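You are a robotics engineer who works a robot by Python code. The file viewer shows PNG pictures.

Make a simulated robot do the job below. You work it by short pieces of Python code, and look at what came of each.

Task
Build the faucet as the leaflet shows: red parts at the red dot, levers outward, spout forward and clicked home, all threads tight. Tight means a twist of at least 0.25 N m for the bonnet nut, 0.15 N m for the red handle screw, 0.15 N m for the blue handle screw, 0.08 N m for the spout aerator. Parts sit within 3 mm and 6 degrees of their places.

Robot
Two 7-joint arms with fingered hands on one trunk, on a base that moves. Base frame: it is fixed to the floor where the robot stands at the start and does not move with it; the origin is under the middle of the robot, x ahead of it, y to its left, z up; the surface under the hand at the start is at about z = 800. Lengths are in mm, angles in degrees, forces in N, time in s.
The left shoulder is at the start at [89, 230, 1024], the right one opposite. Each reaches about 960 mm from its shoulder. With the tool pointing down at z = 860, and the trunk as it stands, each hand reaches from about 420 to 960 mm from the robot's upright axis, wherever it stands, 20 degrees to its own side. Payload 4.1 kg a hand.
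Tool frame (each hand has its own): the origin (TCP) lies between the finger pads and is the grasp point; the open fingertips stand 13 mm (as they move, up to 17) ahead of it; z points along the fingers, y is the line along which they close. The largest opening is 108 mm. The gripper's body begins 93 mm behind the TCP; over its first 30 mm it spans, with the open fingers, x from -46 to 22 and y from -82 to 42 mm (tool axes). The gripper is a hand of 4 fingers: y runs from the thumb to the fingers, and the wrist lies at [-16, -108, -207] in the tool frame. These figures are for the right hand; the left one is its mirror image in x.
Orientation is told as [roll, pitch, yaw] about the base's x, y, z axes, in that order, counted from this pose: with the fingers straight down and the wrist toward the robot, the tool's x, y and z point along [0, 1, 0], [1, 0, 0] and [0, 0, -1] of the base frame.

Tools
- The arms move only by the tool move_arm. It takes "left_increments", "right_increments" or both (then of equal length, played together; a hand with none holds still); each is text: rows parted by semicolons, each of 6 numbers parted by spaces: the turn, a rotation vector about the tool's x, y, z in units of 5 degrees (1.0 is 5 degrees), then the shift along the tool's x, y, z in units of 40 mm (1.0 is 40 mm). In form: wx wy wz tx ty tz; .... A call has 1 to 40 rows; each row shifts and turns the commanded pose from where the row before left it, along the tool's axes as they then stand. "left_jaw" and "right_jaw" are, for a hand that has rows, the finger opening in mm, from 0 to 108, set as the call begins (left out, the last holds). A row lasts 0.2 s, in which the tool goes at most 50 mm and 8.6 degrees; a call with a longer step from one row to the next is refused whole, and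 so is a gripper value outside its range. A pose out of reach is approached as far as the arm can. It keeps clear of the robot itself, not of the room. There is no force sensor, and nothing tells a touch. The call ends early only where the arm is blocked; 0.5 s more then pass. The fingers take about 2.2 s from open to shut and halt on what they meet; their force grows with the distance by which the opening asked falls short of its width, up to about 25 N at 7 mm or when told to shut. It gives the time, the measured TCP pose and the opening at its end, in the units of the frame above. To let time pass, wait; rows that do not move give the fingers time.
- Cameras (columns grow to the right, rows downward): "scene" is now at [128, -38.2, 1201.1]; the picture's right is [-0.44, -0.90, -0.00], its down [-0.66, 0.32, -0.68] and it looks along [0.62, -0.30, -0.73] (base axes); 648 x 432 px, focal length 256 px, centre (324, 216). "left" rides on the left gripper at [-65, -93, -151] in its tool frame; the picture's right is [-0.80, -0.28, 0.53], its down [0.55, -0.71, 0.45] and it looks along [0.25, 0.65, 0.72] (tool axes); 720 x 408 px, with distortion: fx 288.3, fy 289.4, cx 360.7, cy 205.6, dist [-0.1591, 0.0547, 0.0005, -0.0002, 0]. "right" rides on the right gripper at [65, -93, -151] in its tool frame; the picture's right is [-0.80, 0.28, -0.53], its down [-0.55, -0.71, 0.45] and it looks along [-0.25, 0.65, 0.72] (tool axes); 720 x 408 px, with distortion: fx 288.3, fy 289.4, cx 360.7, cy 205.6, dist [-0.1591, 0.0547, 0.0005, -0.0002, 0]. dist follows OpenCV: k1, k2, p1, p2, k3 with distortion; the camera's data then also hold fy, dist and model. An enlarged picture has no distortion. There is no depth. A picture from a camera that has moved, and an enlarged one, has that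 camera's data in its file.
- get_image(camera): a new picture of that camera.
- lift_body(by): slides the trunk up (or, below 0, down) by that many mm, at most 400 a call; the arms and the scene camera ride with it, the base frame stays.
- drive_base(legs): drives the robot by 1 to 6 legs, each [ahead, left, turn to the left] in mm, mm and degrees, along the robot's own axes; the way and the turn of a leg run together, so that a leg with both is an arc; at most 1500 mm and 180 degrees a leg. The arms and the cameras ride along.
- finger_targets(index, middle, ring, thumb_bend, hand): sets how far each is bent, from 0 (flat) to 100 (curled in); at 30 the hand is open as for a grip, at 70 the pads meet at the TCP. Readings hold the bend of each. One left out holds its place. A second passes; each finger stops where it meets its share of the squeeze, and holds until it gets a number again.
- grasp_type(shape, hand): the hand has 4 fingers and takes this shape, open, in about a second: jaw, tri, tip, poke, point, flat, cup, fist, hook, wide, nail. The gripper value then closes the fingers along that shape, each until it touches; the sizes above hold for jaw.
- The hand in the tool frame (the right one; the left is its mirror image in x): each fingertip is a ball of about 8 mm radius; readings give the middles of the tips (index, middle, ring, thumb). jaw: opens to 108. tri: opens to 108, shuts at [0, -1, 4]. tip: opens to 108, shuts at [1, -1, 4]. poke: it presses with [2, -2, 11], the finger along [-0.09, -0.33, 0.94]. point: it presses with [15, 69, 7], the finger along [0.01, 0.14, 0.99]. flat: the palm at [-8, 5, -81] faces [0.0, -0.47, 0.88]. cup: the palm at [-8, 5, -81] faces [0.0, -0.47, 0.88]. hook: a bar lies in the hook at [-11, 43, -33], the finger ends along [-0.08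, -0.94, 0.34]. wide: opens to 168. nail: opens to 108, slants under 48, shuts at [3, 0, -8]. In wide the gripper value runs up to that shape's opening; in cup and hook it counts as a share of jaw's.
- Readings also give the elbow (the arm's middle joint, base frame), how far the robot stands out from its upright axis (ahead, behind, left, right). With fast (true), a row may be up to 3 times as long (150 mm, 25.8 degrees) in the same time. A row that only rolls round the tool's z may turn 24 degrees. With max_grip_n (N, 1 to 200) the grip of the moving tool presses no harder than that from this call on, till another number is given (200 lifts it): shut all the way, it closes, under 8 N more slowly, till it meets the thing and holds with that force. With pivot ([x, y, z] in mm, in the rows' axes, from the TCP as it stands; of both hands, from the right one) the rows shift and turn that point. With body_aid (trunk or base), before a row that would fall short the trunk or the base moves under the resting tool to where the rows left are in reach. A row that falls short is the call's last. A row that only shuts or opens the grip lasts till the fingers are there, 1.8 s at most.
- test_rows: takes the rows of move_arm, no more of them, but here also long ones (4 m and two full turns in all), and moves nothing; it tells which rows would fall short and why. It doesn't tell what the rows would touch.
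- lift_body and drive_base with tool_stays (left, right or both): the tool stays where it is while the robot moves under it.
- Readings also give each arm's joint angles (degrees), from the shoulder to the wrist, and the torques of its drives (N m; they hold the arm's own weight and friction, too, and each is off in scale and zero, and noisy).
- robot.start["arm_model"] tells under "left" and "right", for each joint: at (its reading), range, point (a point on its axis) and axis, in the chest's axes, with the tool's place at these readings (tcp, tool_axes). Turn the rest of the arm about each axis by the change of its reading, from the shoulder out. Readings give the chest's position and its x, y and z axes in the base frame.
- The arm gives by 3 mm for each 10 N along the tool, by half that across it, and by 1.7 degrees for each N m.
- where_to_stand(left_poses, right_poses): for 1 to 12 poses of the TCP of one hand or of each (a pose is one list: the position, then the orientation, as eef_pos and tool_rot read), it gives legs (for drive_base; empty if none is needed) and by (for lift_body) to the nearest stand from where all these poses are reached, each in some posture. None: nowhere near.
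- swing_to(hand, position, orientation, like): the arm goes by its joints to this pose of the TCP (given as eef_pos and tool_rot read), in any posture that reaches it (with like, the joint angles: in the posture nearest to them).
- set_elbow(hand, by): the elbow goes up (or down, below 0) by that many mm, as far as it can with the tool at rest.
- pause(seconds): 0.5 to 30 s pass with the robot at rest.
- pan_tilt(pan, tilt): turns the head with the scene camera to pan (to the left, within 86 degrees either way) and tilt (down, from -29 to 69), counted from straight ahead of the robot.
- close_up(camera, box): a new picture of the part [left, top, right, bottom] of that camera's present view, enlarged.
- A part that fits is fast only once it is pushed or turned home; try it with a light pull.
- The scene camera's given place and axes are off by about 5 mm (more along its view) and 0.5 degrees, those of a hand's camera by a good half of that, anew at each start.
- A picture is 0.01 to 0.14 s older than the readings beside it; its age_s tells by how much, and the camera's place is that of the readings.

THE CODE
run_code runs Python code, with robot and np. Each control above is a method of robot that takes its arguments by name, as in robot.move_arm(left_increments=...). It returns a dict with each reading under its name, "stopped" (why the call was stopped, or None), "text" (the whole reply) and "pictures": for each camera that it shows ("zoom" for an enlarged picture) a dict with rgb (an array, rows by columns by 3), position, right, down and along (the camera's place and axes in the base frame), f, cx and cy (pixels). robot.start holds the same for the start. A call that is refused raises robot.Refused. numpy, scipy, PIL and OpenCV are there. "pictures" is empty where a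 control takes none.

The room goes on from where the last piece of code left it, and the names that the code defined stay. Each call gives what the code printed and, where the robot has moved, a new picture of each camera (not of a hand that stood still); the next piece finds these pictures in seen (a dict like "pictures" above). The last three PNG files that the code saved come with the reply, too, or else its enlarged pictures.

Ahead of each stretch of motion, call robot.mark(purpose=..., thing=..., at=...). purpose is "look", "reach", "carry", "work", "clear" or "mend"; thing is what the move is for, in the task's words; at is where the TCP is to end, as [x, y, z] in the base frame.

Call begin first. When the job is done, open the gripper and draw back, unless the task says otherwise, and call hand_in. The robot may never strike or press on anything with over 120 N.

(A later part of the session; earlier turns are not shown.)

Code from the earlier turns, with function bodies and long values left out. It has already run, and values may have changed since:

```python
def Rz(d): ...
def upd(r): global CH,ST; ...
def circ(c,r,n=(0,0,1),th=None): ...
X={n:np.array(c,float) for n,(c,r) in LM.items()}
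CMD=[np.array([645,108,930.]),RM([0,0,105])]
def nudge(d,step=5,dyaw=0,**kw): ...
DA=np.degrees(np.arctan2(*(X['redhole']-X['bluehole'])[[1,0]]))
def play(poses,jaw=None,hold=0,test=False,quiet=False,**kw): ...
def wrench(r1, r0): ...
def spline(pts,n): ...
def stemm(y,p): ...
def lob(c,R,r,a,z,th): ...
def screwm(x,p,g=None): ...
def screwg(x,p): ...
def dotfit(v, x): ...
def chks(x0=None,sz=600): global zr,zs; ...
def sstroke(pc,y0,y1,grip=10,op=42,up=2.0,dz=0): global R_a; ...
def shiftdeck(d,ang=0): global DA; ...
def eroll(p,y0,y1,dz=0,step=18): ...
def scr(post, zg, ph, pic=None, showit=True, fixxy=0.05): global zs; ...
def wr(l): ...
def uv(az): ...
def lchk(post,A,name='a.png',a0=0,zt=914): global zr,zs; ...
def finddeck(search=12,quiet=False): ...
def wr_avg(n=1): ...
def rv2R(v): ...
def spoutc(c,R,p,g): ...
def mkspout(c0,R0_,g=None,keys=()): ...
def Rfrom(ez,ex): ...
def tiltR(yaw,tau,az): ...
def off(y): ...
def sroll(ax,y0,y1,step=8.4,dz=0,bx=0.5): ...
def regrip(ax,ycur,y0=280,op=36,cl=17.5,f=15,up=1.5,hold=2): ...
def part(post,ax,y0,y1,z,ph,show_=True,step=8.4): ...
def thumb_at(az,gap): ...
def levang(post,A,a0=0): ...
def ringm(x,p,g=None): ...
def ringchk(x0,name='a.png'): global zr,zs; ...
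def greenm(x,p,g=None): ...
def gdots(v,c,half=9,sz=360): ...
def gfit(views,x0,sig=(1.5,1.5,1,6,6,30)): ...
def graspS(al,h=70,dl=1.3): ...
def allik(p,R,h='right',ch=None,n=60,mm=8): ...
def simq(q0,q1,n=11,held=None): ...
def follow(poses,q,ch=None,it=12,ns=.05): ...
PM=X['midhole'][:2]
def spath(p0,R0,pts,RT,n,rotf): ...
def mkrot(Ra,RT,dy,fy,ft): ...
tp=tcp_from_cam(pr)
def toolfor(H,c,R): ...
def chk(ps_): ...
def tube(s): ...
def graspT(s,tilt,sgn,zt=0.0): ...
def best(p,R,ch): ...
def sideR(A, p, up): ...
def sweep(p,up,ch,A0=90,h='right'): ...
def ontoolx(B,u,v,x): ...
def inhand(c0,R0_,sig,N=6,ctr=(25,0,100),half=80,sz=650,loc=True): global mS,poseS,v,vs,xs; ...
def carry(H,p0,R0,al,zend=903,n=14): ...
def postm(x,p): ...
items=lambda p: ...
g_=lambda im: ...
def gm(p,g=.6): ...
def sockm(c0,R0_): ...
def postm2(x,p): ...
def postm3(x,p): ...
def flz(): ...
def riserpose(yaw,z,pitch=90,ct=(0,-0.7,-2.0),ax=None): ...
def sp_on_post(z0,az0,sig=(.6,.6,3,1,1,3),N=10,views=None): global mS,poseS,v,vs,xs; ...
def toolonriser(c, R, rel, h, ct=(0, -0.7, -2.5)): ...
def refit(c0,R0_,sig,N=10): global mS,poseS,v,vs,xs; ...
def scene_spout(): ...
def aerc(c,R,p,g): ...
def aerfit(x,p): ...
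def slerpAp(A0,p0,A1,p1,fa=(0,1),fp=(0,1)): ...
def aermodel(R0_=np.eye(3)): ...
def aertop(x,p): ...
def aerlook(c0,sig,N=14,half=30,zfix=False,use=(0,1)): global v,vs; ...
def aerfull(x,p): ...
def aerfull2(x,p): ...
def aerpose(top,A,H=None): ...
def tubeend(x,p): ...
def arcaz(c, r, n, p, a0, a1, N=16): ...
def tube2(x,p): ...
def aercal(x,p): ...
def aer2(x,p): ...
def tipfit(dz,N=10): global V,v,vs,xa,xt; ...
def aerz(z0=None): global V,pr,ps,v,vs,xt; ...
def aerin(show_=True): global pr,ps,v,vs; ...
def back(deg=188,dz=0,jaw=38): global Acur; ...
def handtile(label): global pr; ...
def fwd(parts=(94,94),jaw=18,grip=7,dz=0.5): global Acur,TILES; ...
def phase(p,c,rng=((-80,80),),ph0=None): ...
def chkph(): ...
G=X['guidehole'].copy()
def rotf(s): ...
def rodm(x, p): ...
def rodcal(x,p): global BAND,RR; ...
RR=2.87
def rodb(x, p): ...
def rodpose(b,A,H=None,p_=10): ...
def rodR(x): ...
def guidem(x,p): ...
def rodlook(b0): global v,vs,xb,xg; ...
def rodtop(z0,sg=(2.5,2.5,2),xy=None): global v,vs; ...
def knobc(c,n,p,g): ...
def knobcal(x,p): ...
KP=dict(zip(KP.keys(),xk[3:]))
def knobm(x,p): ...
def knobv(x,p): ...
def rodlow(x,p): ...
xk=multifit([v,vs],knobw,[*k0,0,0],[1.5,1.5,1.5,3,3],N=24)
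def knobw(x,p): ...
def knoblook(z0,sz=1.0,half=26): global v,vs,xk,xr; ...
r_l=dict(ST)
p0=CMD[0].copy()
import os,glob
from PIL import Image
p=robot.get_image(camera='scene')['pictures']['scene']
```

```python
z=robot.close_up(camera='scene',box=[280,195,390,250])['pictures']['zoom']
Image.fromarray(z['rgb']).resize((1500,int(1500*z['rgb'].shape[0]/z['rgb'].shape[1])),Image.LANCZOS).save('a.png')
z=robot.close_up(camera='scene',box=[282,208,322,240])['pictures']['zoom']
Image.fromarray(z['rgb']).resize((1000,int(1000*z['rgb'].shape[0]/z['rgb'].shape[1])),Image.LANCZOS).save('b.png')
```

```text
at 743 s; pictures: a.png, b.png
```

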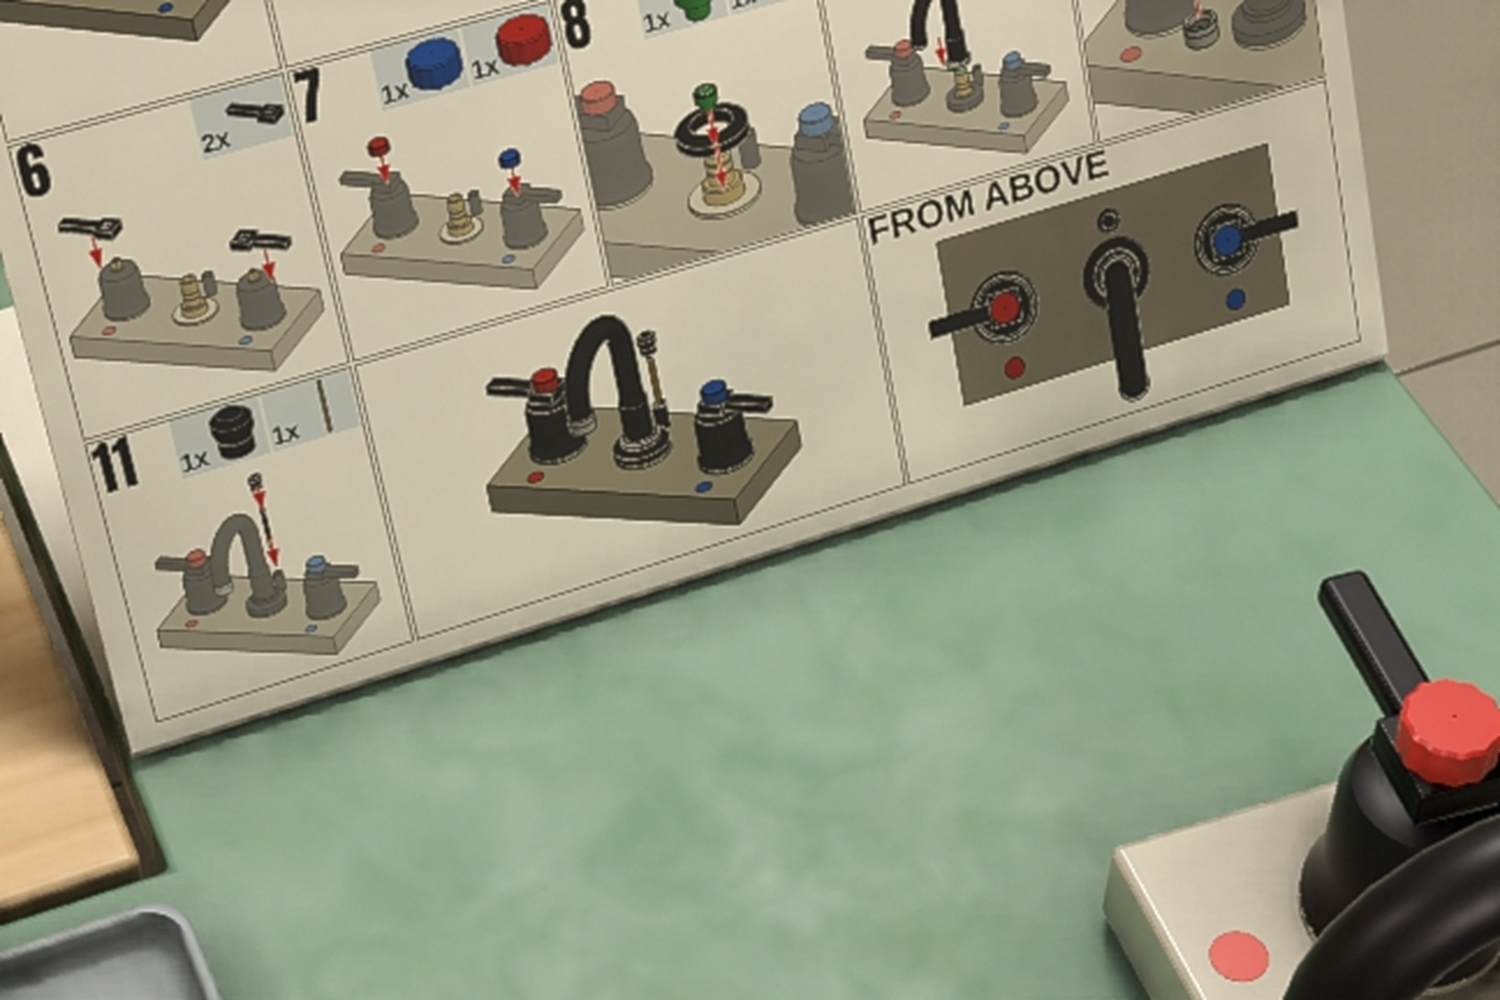

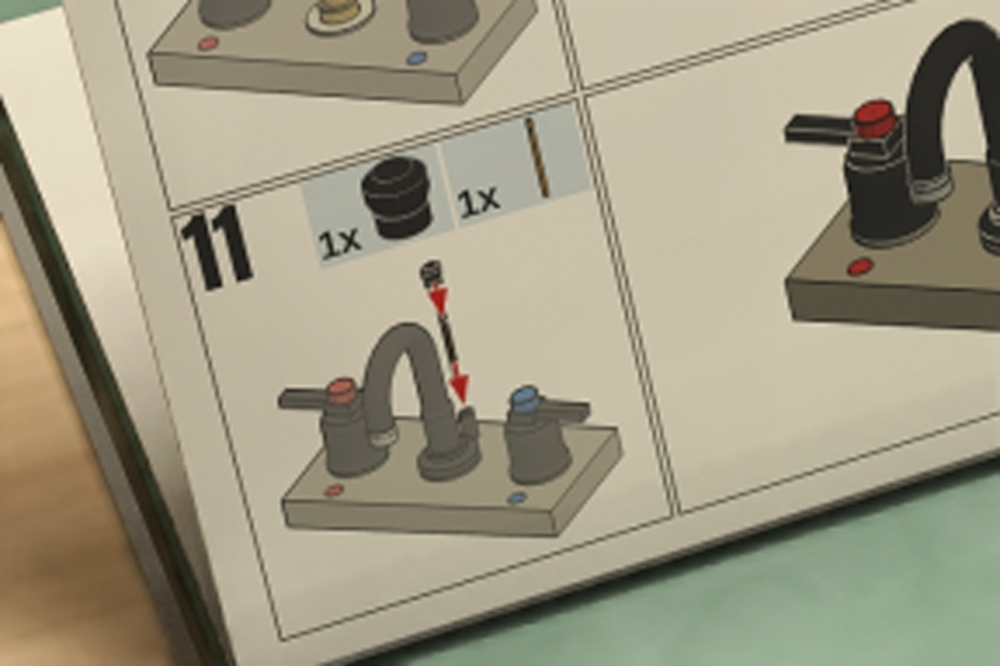

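```python
robot.mark(purpose='work',thing='lift rod knob',at=[432.7,-498,932.7])
r=nudge([0,0,-2.5],step=0.6,jaw=10,max_grip_n=12,hold=2)
print(wrench(ST,r_l)[0].round(2), ST['right_fingertips'])
knoblook(917)
```

```text
t 744.9 pos [432.0, -496.1, 936.1] rot [11.1, -2.9, 37.8] open 16.4 stop None
  q [21.8, 89.7, -61.3, 99.9, 141.0, -24.5, -64.6] elbow [144.9, -618.2, 1388.8] chest [5.3, -1.2, 1402.2]
  tips [[0.6, 14.2, 4.1], [-8.7, -3.4, -63.4], [-26.8, -3.7, -70.7], [0.1, -13.6, 2.5]] bend [64.0, 100.0, 100.0, 65.0] tq [5.98, 16.17, 5.31, -1.91, -0.22, 0.21, -0.16]
  cmd [ 432.7  -498.    932.73] [11.2  -2.71 37.97] dev [-0.7   1.9   3.37]
[ 0.67  0.14 -7.75  0.14 -0.01  0.14] [[0.6, 14.2, 4.1], [-8.7, -3.4, -63.4], [-26.8, -3.7, -70.7], [0.1, -13.6, 2.5]]
   r598 corr [ 0.26 -0.47  0.52  0.02  0.   -0.03] used ['guidehole', 'reddot'] bad []
   s599 corr [ 0.02 -0.01  0.04  0.01  0.01 -0.  ] used ['bluedot', 'guidehole', 'reddot'] bad []
tcp by cam [ 431.64 -496.24  935.33] [11.12 -2.84 37.74] vs cmd [-1.06  1.76  2.6 ]
  score 6.44 [ 432.87 -494.67  916.78   -0.1    -1.5 ]
  score 6.44 [ 432.87 -494.66  916.79   -0.04   -1.55]
  score 6.69 [ 432.04 -493.91  432.25 -494.87]
  score 6.69 [ 432.04 -493.92  432.23 -494.85]
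knob [ 432.87 -494.67  916.78   -0.1    -1.5 ] rod [ 432.04 -493.91  432.25 -494.87] offset [-0.83  0.76  8.72]
at 745 s; pictures: scene, a.png
```

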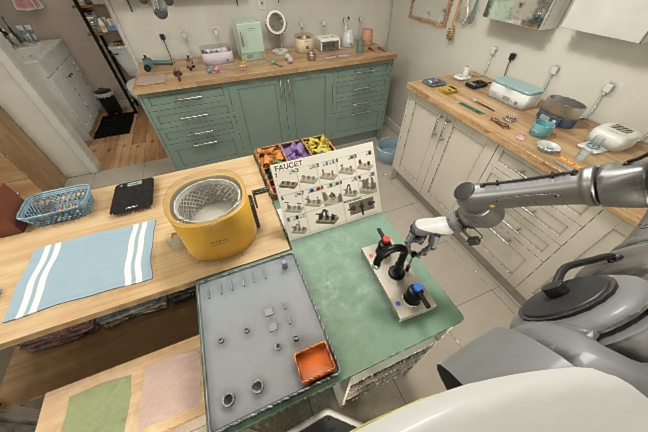

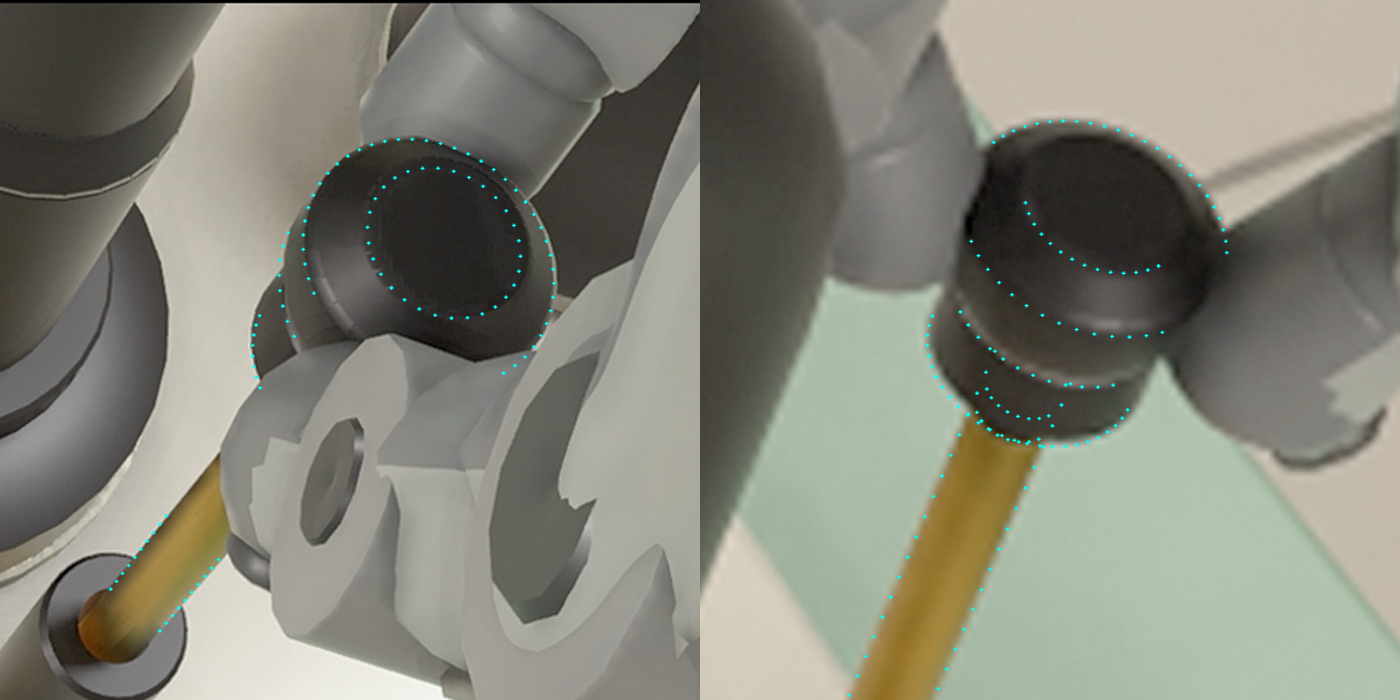

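```python
robot.mark(purpose='work',thing='lift rod knob',at=[432.5,-498.2,930.2])
r=nudge([-0.2,-0.2,-2.5],step=0.8,hold=1)
print(wrench(ST,r_l)[0].round(2), ST['right_fingertips'])
knoblook(916.3)
```

```text
t 746.4 pos [431.5, -495.3, 934.4] rot [11.1, -2.9, 37.7] open 16.4 stop None
  q [21.6, 89.6, -61.2, 99.8, 141.1, -24.5, -64.9] elbow [144.4, -617.7, 1388.5] chest [5.1, -0.9, 1402.3]
  tips [[0.9, 15.3, 4.3], [-8.7, -3.4, -63.4], [-26.8, -3.7, -70.7], [0.1, -13.6, 2.5]] bend [65.0, 100.0, 100.0, 65.0] tq [4.83, 15.28, 4.62, -2.08, -0.3, 0.19, -0.21]
  cmd [ 432.5  -498.2   930.23] [11.2  -2.71 37.97] dev [-1.    2.9   4.17]
[  0.65   0.15 -10.48   0.2   -0.03   0.15] [[0.9, 15.3, 4.3], [-8.7, -3.4, -63.4], [-26.8, -3.7, -70.7], [0.1, -13.6, 2.5]]
   r600 corr [-0.12 -1.14 -0.38 -0.03 -0.04 -0.04] used ['guidehole', 'reddot'] bad []
   s601 corr [ 0.02  0.02 -0.01  0.   -0.    0.01] used ['bluedot', 'reddot'] bad []
tcp by cam [ 430.97 -496.37  934.79] [11.1  -2.92 37.71] vs cmd [-1.53  1.83  4.56]
  score 6.37 [ 432.26 -494.83  916.55   -0.38   -1.53]
  score 6.36 [ 432.26 -494.84  916.56   -0.41   -1.57]
  score 6.79 [ 431.23 -493.61  432.17 -494.95]
  score 6.78 [ 431.24 -493.63  432.18 -494.93]
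knob [ 432.26 -494.83  916.55   -0.38   -1.53] rod [ 431.23 -493.61  432.17 -494.95] offset [-1.03  1.22  8.95]
at 746 s; pictures: scene, a.png
```

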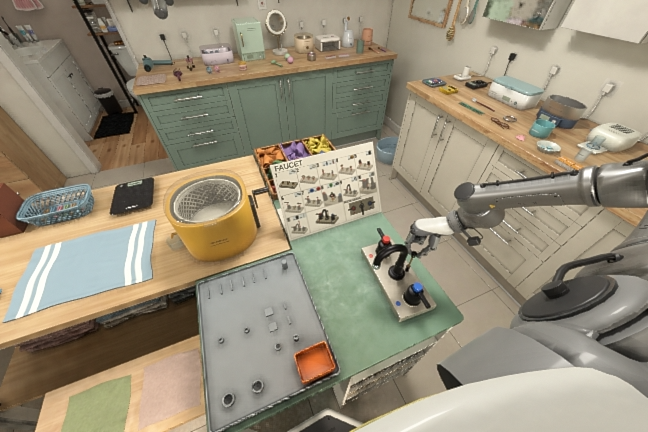

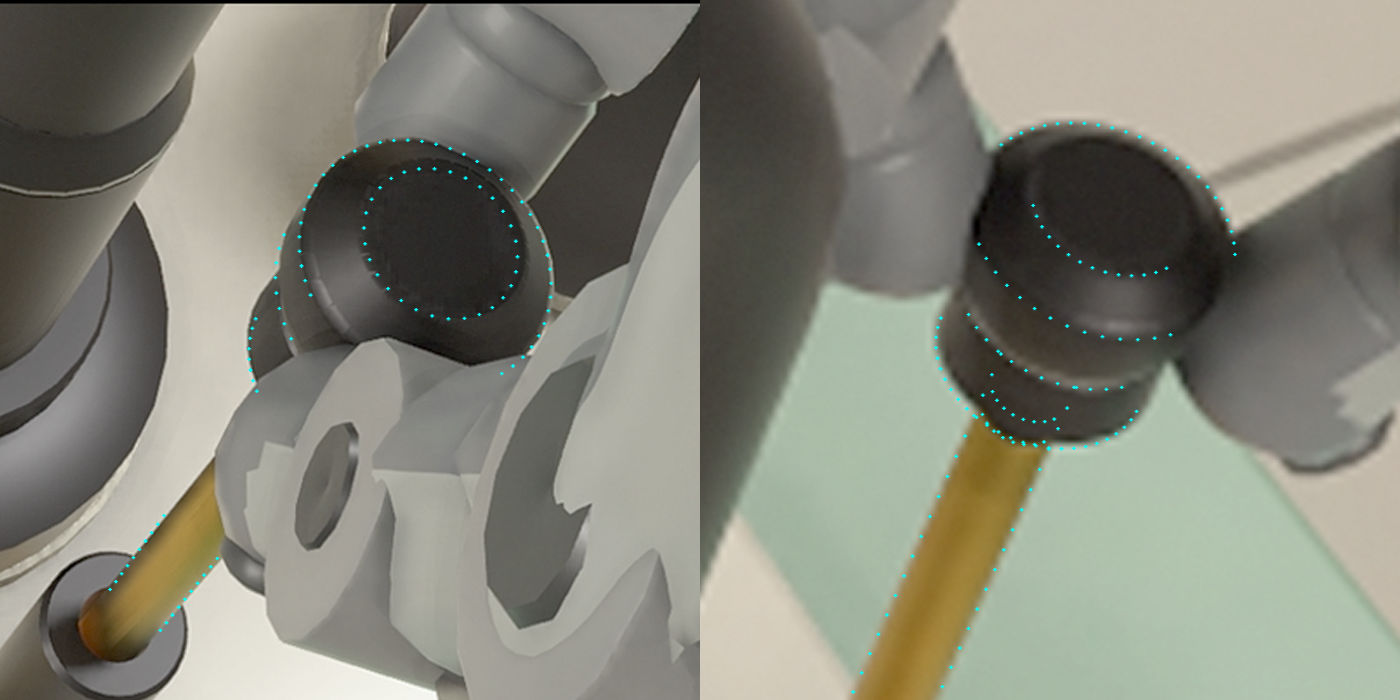

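```python
robot.mark(purpose='work',thing='lift rod knob',at=[432.5,-498.5,927.7])
r=nudge([0,-0.3,-2.5],step=0.9,hold=1,max_grip_n=16)
print(wrench(ST,r_l)[0].round(2), ST['right_fingertips'])
knoblook(916.3)
```

```text
t 747.7 pos [431.6, -496.0, 930.6] rot [11.2, -2.9, 37.7] open 14.3 stop None
  q [21.5, 89.0, -61.2, 99.3, 140.9, -24.5, -65.0] elbow [142.0, -616.9, 1387.8] chest [5.5, -1.3, 1402.2]
  tips [[0.8, 12.8, 2.8], [-8.7, -3.4, -63.4], [-26.8, -3.7, -70.7], [-0.6, -13.3, 1.8]] bend [67.0, 100.0, 100.0, 66.0] tq [6.25, 16.49, 6.29, -2.19, -0.14, 0.21, -0.1]
  cmd [ 432.5  -498.5   927.73] [11.2  -2.71 37.97] dev [-0.9   2.5   2.87]
[ 1.14 -0.38 -6.2   0.29  0.07  0.19] [[0.8, 12.8, 2.8], [-8.7, -3.4, -63.4], [-26.8, -3.7, -70.7], [-0.6, -13.3, 1.8]]
   r602 corr [0.39 0.6  0.04 0.01 0.01 0.01] used ['guidehole', 'reddot'] bad []
   s603 corr [ 0.05 -0.04 -0.02  0.01  0.   -0.  ] used ['bluedot', 'reddot'] bad []
tcp by cam [ 431.04 -496.02  929.51] [11.18 -2.9  37.8 ] vs cmd [-1.46  2.48  1.78]
  score 6.13 [ 431.72 -494.83  916.77   -2.81    0.91]
  score 6.12 [ 431.86 -494.85  916.7    -2.56   -0.27]
  score 6.64 [ 431.34 -493.88  431.86 -494.76]
  score 6.63 [ 431.4  -493.87  431.82 -494.77]
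knob [ 431.72 -494.83  916.77   -2.81    0.91] rod [ 431.34 -493.88  431.86 -494.76] offset [-0.38  0.94  8.73]
at 748 s; pictures: scene, right, a.png
```

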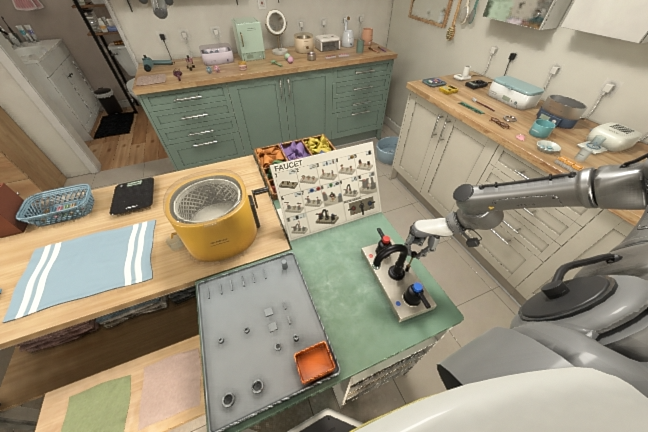

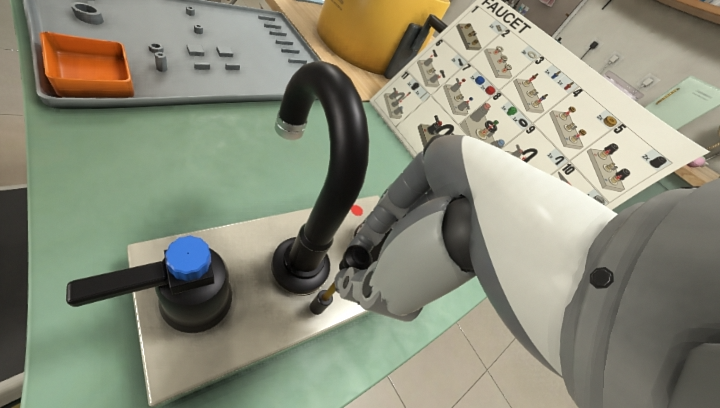

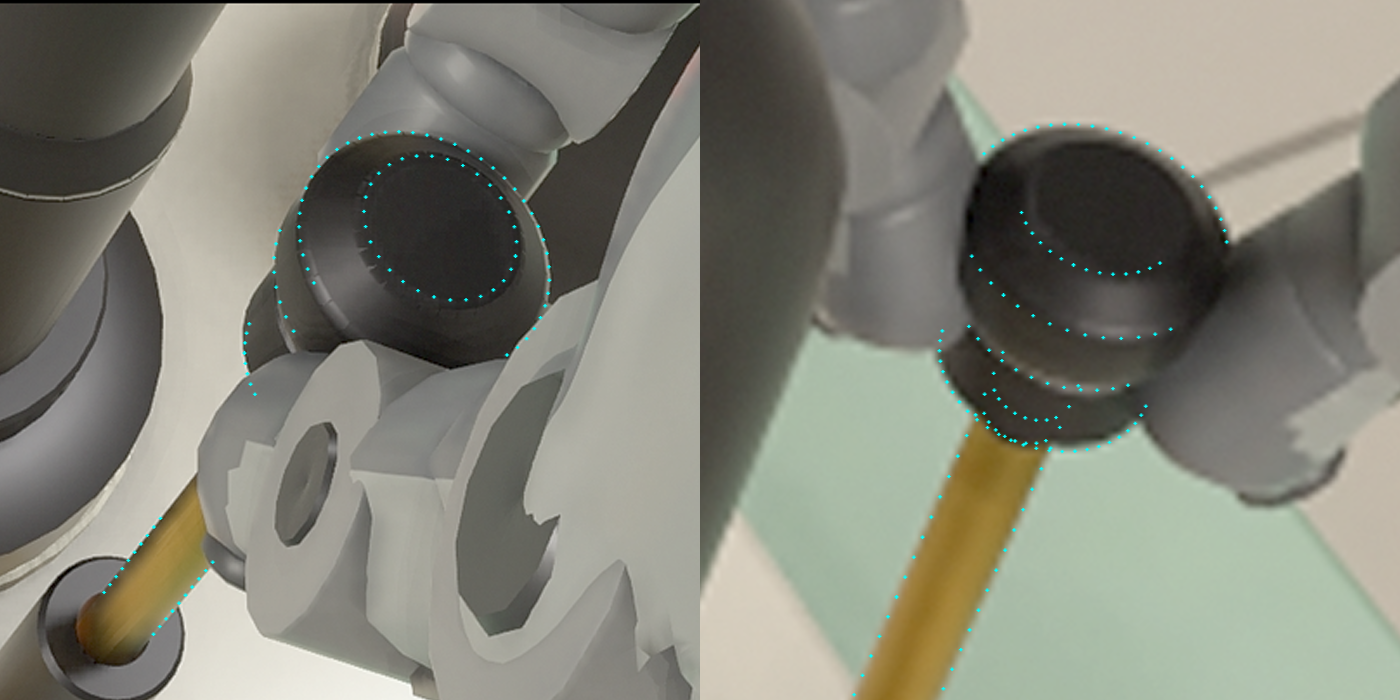

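```python
robot.mark(purpose='work',thing='lift rod knob',at=[432.8,-497.8,933.2])
r=nudge([0.3,0.7,5.5],step=1.4,hold=1)
print(wrench(ST,r_l)[0].round(2), ST['right_fingertips'])
knoblook(917.5,sz=1.5)
```

```text
t 749.2 pos [430.9, -494.8, 931.6] rot [11.3, -2.9, 37.8] open 14.6 stop None
  q [21.4, 89.6, -61.2, 100.1, 140.9, -24.3, -64.7] elbow [143.9, -615.9, 1389.2] chest [4.5, -3.8, 1402.0]
  tips [[0.8, 12.8, 2.8], [-8.7, -3.4, -63.4], [-26.8, -3.7, -70.7], [-0.6, -13.3, 1.8]] bend [67.0, 100.0, 100.0, 66.0] tq [8.07, 17.85, 7.88, -1.61, 0.12, 0.17, 0.0]
  cmd [ 432.8  -497.8   933.23] [11.2  -2.71 37.97] dev [-1.9   3.   -1.63]
[ 0.97  0.07 -0.9   0.23  0.06  0.17] [[0.8, 12.8, 2.8], [-8.7, -3.4, -63.4], [-26.8, -3.7, -70.7], [-0.6, -13.3, 1.8]]
   r604 corr [-0.26 -0.16 -0.36 -0.02 -0.02 -0.01] used ['guidehole', 'reddot'] bad []
   s605 corr [ 0.03 -0.   -0.05  0.    0.    0.01] used ['bluedot', 'guidehole', 'reddot'] bad []
tcp by cam [ 430.23 -495.86  932.18] [11.23 -2.9  37.76] vs cmd [-2.57  1.94 -1.05]
  score 6.05 [ 431.25 -494.48  918.82   -1.98   -1.08]
  score 5.95 [ 431.13 -494.66  918.94   -2.9    -0.1 ]
  score 6.91 [ 430.06 -492.66  431.7  -494.73]
  score 6.68 [ 431.42 -494.85  431.31 -494.08]
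knob [ 431.25 -494.48  918.82   -1.98   -1.08] rod [ 430.06 -492.66  431.7  -494.73] offset [-1.19  1.82  6.68]
at 749 s; pictures: scene, a.png
```

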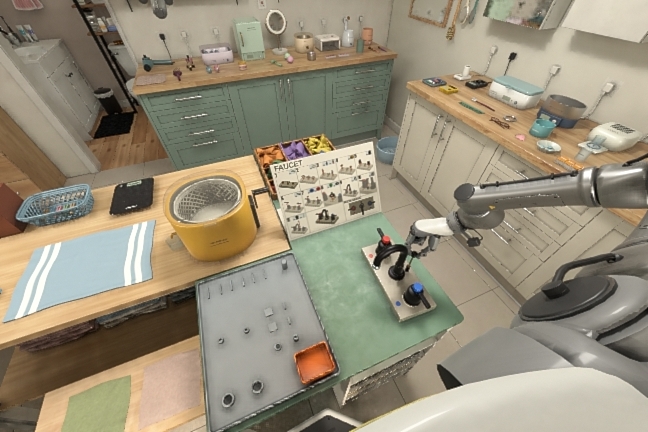

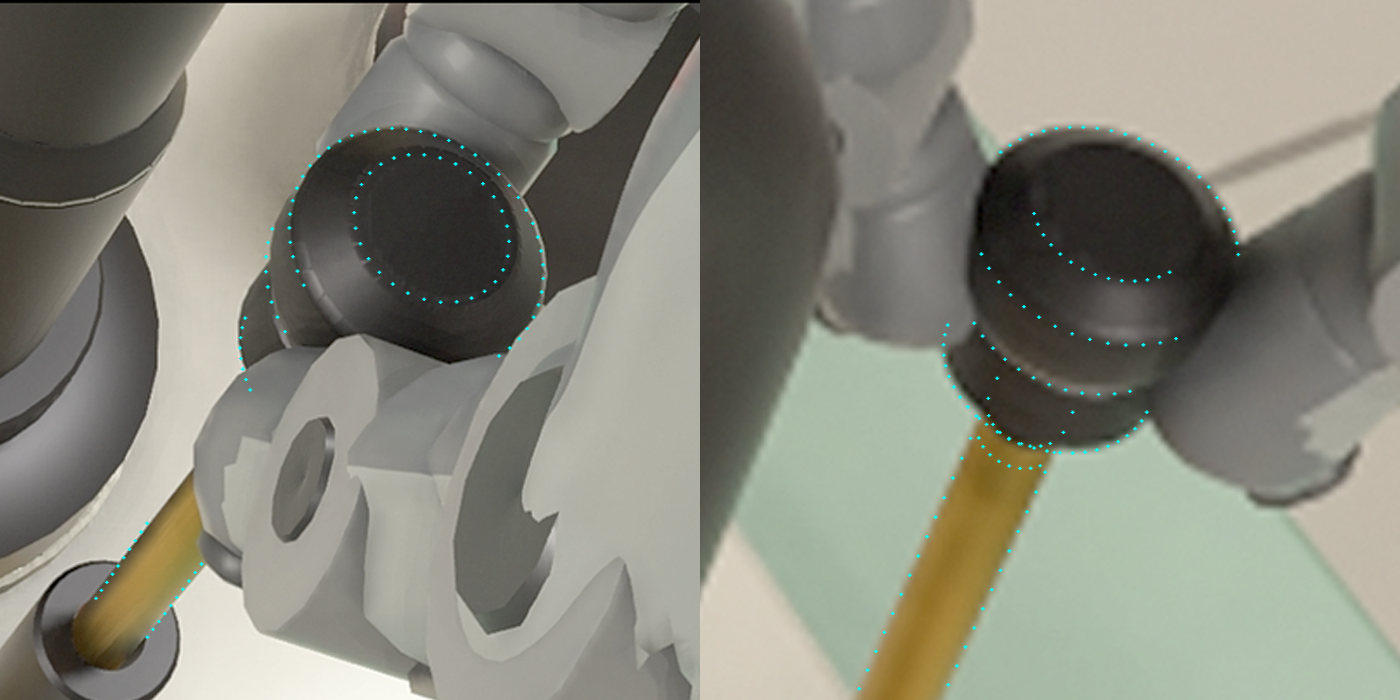

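```python
print(KP)
robot.mark(purpose='work',thing='lift rod knob',at=[433.2,-498.4,924.7])
r=nudge([0.4,-0.6,-8.5],step=1.3,jaw=6,max_grip_n=22,hold=1)
print(wrench(ST,r_l)[0].round(2), ST['right_fingertips'])
knoblook(916.5,sz=1.2)
```

```text
{'rt': 6.0, 'h': np.float64(20.84001203646836), 'rm': np.float64(9.429230065813973), 'hm': np.float64(17.980396682513447), 'rn': np.float64(8.243813362838585), 'hn': np.float64(9.504021661263588), 'rb': np.float64(7.27658123382244)}
t 751.3 pos [431.9, -496.7, 928.0] rot [11.1, -3.0, 37.6] open 13.1 stop None
  q [21.0, 88.7, -60.7, 99.0, 140.8, -24.6, -65.1] elbow [144.5, -614.6, 1384.8] chest [4.1, -1.9, 1402.5]
  tips [[0.7, 12.5, 3.7], [-8.7, -3.4, -63.4], [-26.8, -3.7, -70.7], [0.9, -10.4, 1.7]] bend [66.0, 100.0, 100.0, 66.0] tq [4.38, 15.02, 4.61, -2.29, -0.32, 0.12, -0.24]
  cmd [ 433.2  -498.4   924.73] [11.2  -2.71 37.97] dev [-1.3   1.7   3.27]
[  0.62  -0.13 -11.05   0.32  -0.03   0.23] [[0.7, 12.5, 3.7], [-8.7, -3.4, -63.4], [-26.8, -3.7, -70.7], [0.9, -10.4, 1.7]]
   r606 corr [ 0.51  0.14 -0.1   0.   -0.   -0.01] used ['guidehole', 'reddot'] bad []
   s607 corr [ 0.03  0.   -0.01  0.01  0.    0.01] used ['bluedot', 'reddot'] bad []
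tcp by cam [ 431.25 -496.52  928.55] [11.13 -2.92 37.72] vs cmd [-1.95  1.88  3.82]
  score 6.15 [ 432.87 -494.19  916.43   -0.68   -0.8 ]
  score 6.13 [ 432.89 -494.16  916.44   -0.58   -0.77]
  score 6.75 [ 431.78 -493.32  432.14 -494.88]
  score 6.74 [ 431.74 -493.37  432.15 -494.86]
knob [ 432.87 -494.19  916.43   -0.68   -0.8 ] rod [ 431.78 -493.32  432.14 -494.88] offset [-1.1   0.87  9.07]
at 751 s; pictures: scene, right, a.png
```

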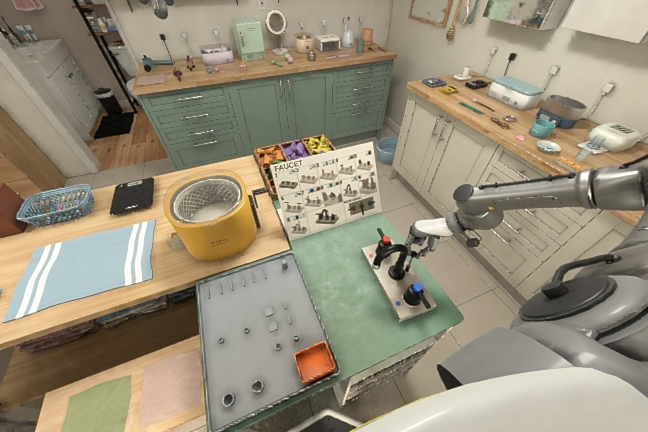

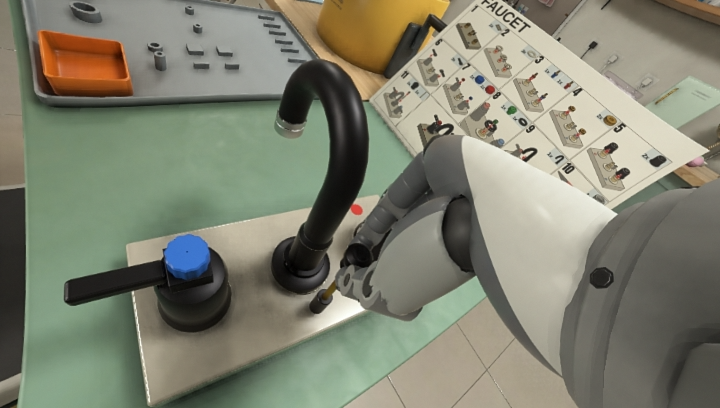

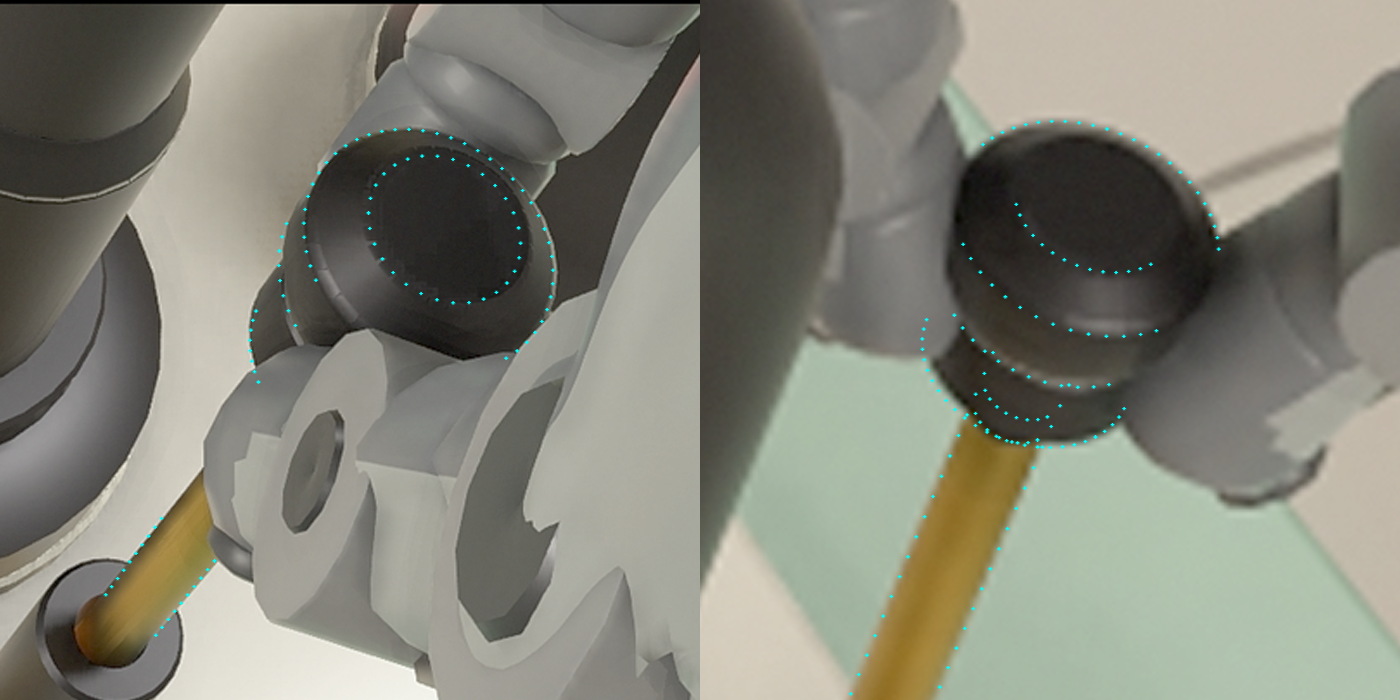

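```python
robot.mark(purpose='work',thing='lift rod knob',at=[433.0,-499.0,921.2])
r=nudge([-0.2,-0.6,-3.5],step=1.2,hold=1)
print(wrench(ST,r_l)[0].round(2), ST['right_fingertips'])
knoblook(916.0,sz=1.2)
```

```text
t 752.6 pos [433.3, -497.6, 927.2] rot [11.0, -3.0, 37.7] open 12.7 stop None
  q [20.9, 88.4, -60.5, 98.5, 140.8, -24.8, -65.3] elbow [145.9, -613.8, 1381.4] chest [3.7, -1.5, 1402.5]
  tips [[0.7, 12.5, 3.7], [-8.7, -3.4, -63.4], [-26.8, -3.7, -70.7], [0.9, -10.4, 1.7]] bend [67.0, 100.0, 100.0, 66.0] tq [3.75, 14.55, 3.45, -2.33, -0.5, 0.19, -0.25]
  cmd [ 433.   -499.    921.23] [11.2  -2.71 37.97] dev [0.3  1.4  5.97]
[  0.59  -0.01 -13.6    0.15   0.03   0.15] [[0.7, 12.5, 3.7], [-8.7, -3.4, -63.4], [-26.8, -3.7, -70.7], [0.9, -10.4, 1.7]]
   r608 corr [ 0.82 -0.93 -0.45 -0.04  0.02 -0.01] used ['guidehole', 'reddot'] bad []
   s609 corr [ 0.01  0.01 -0.01  0.    0.    0.01] used ['bluedot', 'reddot'] bad []
tcp by cam [ 431.96 -496.7   926.5 ] [11.05 -3.01 37.78] vs cmd [-1.05  2.3   5.27]
  score 5.84 [ 433.36 -494.88  916.45   -2.02    0.13]
  score 5.79 [ 433.3  -494.9   916.52   -2.18    0.48]
  score 6.77 [ 432.42 -493.29  432.39 -495.04]
  score 6.77 [ 432.41 -493.3   432.41 -495.03]
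knob [ 433.36 -494.88  916.45   -2.02    0.13] rod [ 432.42 -493.29  432.39 -495.04] offset [-0.94  1.59  9.05]
at 753 s; pictures: scene, a.png
```

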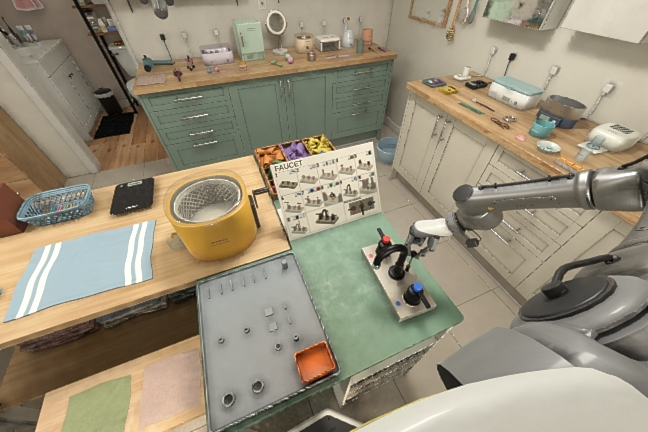

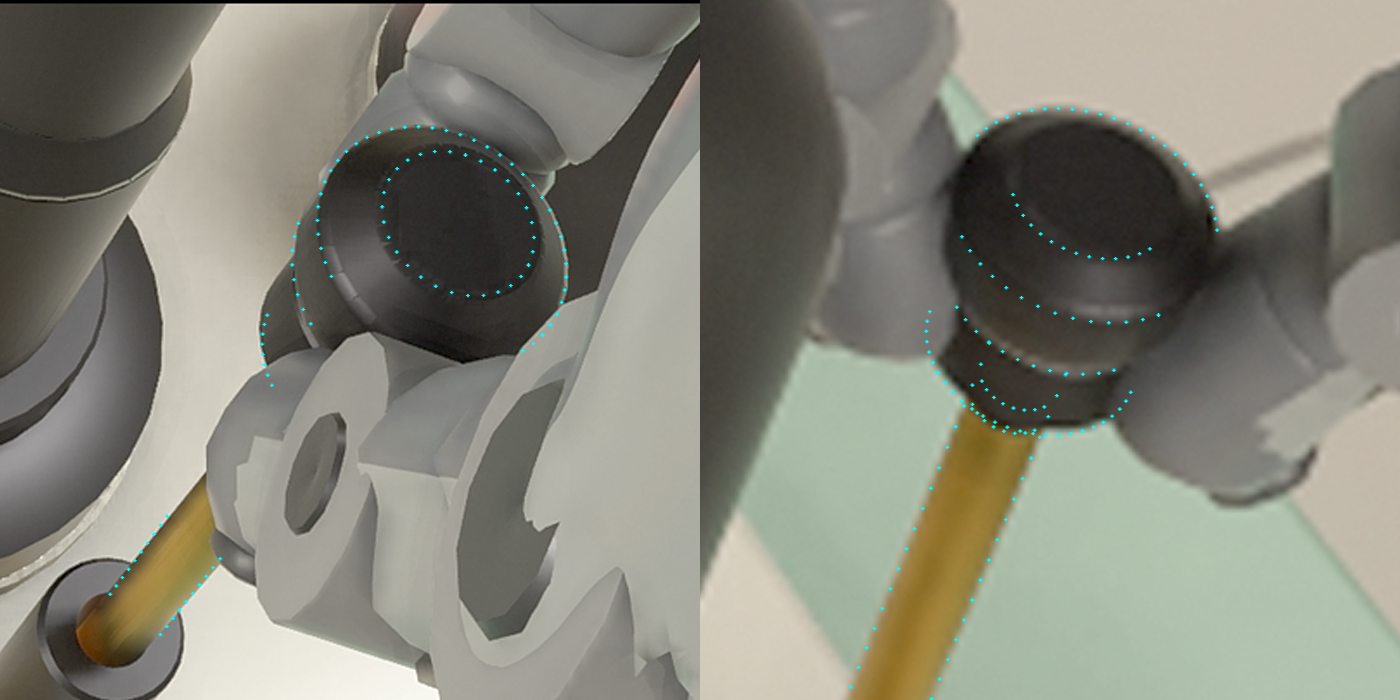

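```python
print(RR)
zl=robot.close_up(camera='scene',box=[310,206,342,230])['pictures']['zoom']
print(zl['rgb'].shape, zl['f'],zl['cx'],zl['cy'])
Image.fromarray(zl['rgb']).resize((1400,int(1400*zl['rgb'].shape[0]/zl['rgb'].shape[1])),Image.BICUBIC).save('a.png')
zr=robot.close_up(camera='right',box=[400,100,480,160])['pictures']['zoom']
Image.fromarray(zr['rgb']).resize((1200,int(1200*zr['rgb'].shape[0]/zr['rgb'].shape[1])),Image.BICUBIC).save('b.png')
```

```text
2.87
(432, 648, 3) 4099.0 292.0 184.0
at 753 s; pictures: a.png, b.png
```

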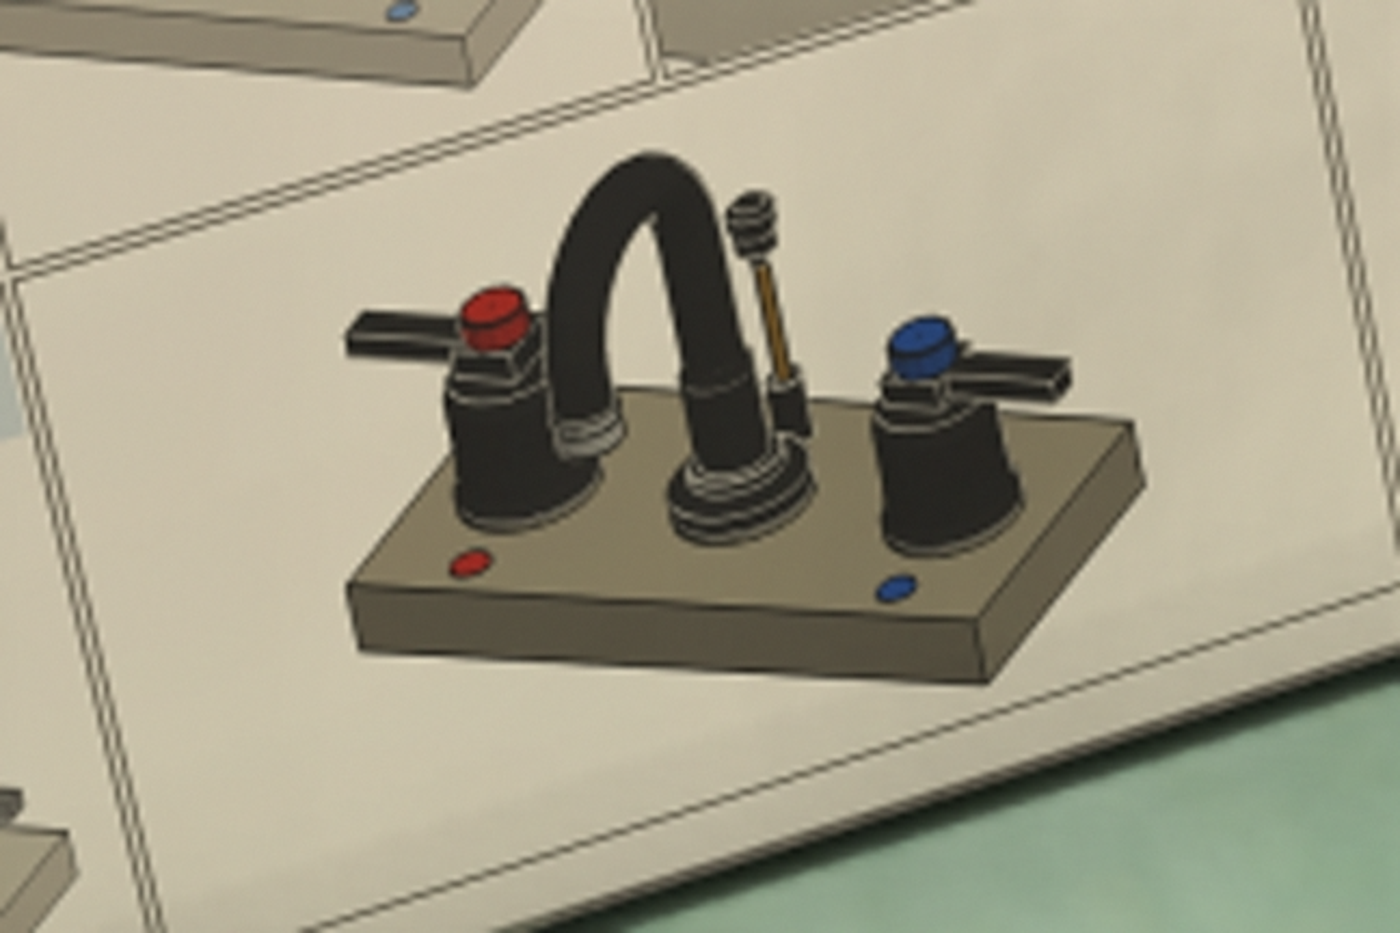

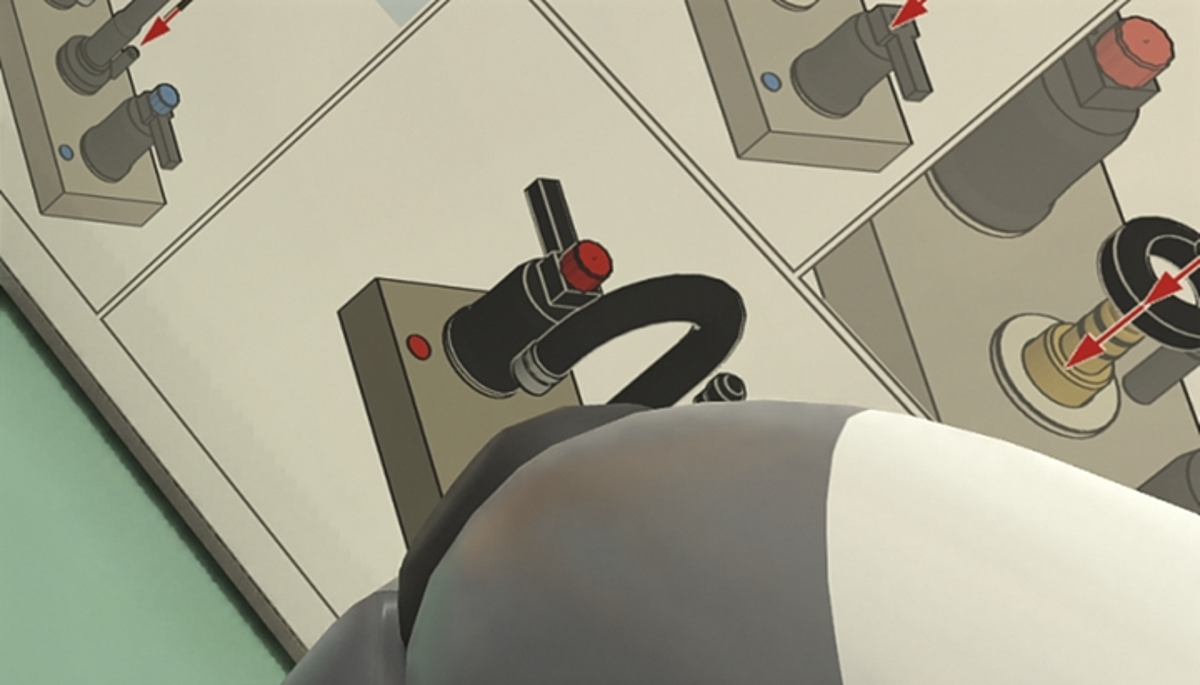

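```python
from scipy.optimize import least_squares
print({k:np.round(v,1) for k,v in X.items()})
Rd=Rz(DA); toD=lambda p:Rd.T@(np.array(p,float)-np.r_[PM[:2],831.2])
rd,bd=toD(X['reddot']),toD(X['bluedot']); rs,bs=toD([531.1,-463.5,913.7]),toD([342.3,-441.8,913.7]); g_=toD(G); print(rd,bd,rs,bs,g_)
uv=np.array([(347,582),(361,651),(977,618),(988,684),(1131,421),(1145,486),(471,563),(896,588),(493,305),(921,335),(785,379),(750,202)],float)
def pts_(q):
    a,f,b,h,zk=q
    return np.array([(a,f,0),(a,f,-h),(-a,f,0),(-a,f,-h),(-a,b,0),(-a,b,-h),rd,bd,rs,bs,g_,(g_[0],g_[1],zk)])
def res(x):
    P=np.r_[x[:11],1].reshape(3,4); Q=np.c_[pts_(x[11:]),np.ones(12)]@P.T
    return np.r_[(Q[:,:2]/Q[:,2:]-uv).ravel(),(x[14]-32.7)*3]
q0=[140,60,-60,32.7,106]; A_=np.linalg.lstsq(np.c_[pts_(q0),np.ones(12)],uv,rcond=None)[0].T
s=least_squares(res,np.r_[A_.ravel(),0,0,0,q0],x_scale='jac'); cov=np.linalg.inv(s.jac.T@s.jac)
print(s.x[11:].round(1),'knob top z',831.2+s.x[-1],'+-',np.sqrt(cov[-1,-1]),'res',np.abs(s.fun).max().round(2))
im=Image.fromarray(zl['rgb']).resize((1400,933),Image.BICUBIC).crop((680,160,880,460)).resize((800,1200),Image.BICUBIC)
from PIL import ImageDraw
d=ImageDraw.Draw(im); P=np.r_[s.x[:11],1].reshape(3,4)
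for z_,r_ in((937.3,5.8),(934.4,9.4),(916.8,7.5),(859,7.5)):
    c=circ(np.r_[g_[:2],z_-831.2],r_,np.array([0,0,1.]),np.linspace(0,6.28,24)); Q=np.c_[c,np.ones(len(c))]@P.T; u=(Q[:,:2]/Q[:,2:]-[680,160])*4
    for a,b in u: d.ellipse([a-2,b-2,a+2,b+2],fill='cyan')
im.save('a.png')
```

```text
{'reddot': array([ 536.5, -415.8,  831.2]), 'bluedot': array([ 347.8, -394.1,  831.2]), 'midhole': array([ 436.7, -452.7,  881. ]), 'guidehole': array([ 432. , -494.4,  859. ]), 'redhole': array([ 531.1, -463.5,  867. ]), 'bluehole': array([ 342.3, -441.8,  867. ]), 'w1': array([658.1, 123. , 814.3]), 'w2': array([654.4,  46.7, 815. ]), 'w3': array([615.8, -79.5, 807.4]), 'bell1': array([574.4, 126.5, 857.1]), 'bell2': array([570. ,  51.7, 857.1]), 'nut1': array([432.5,  81.8, 819.2]), 'nut2': array([ 401.3, -109.7,  819.2]), 'w1_old': array([659.2, 121.6, 815. ]), 'w2_old': array([654.8,  46.7, 815. ]), 'w3_old': array([616.3, -79.2, 807.1]), 'nut2_old': array([ 401.3, -109.7,  819.2]), 'nut1_old': array([432.5,  81.8, 819.2]), 'bell1_old': array([574.4, 126.5, 857.1]), 'bell2_old': array([570. ,  51.7, 857.1])}
[94.95 48.01  0.01] [-95.    48.03   0.02] [95.   -0.01 82.5 ] [-95.04   0.03  82.5 ] [  0.02 -42.05  27.84]
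[140.4  63.8 -68.8  32.  107.4] knob top z 938.6415106527809 +- 0.6795810727454924 res 2.22
at 753 s; pictures: a.png
```

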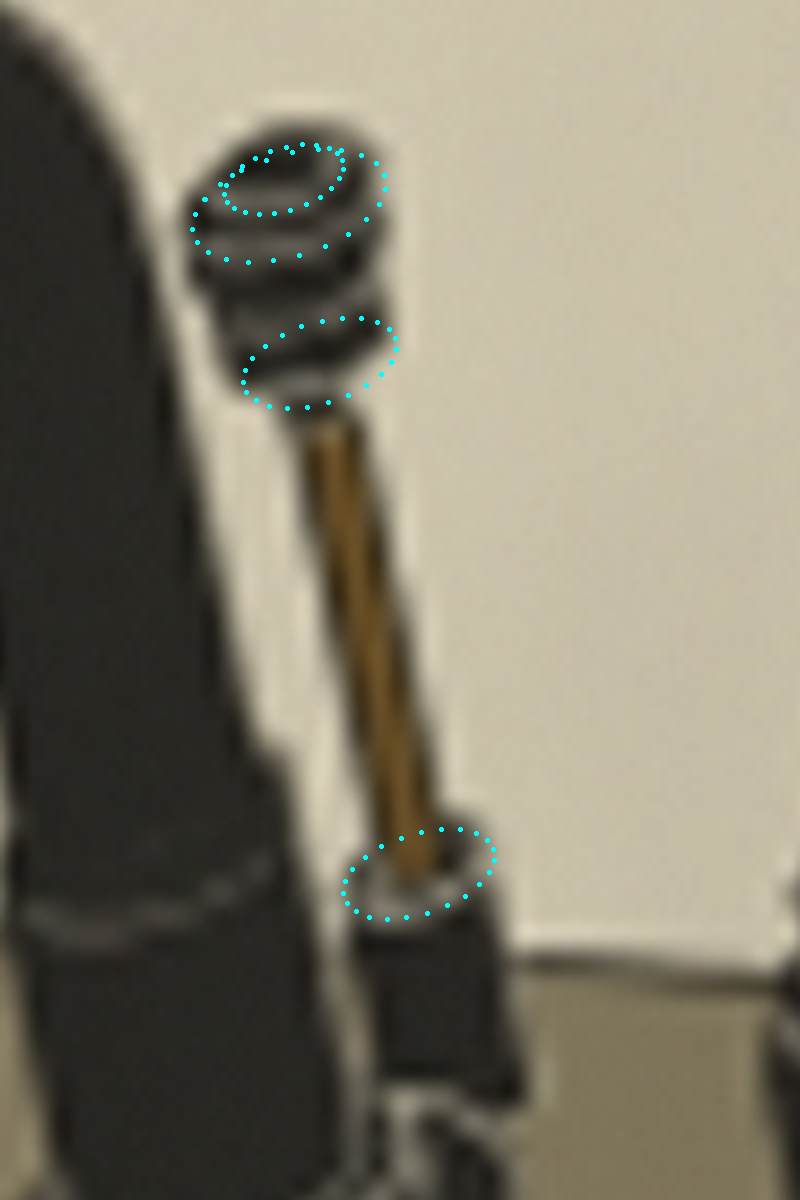

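```python
R0=CMD[1].copy()
pp_=[(np.array(p,float),R0) for p in [(432.8,-498,924),(432.7,-497.6,926.3),(432.7,-497.6,932),(432.7,-497.6,944),(432.7,-497.6,958),(437,-503,975),(449,-519,995),(463,-537,1012),(473,-550,1022),(477,-555,1026)]]
play(pp_,test=True)
```

```text
every row is in reach
right fingertips at the last pose, as now bent (base frame): [[485.0, -543.0, 1022.0], [483.0, -573.0, 1085.0], [494.0, -589.0, 1089.0], [466.0, -558.0, 1023.0]]
at 753 s; pictures: scene
```

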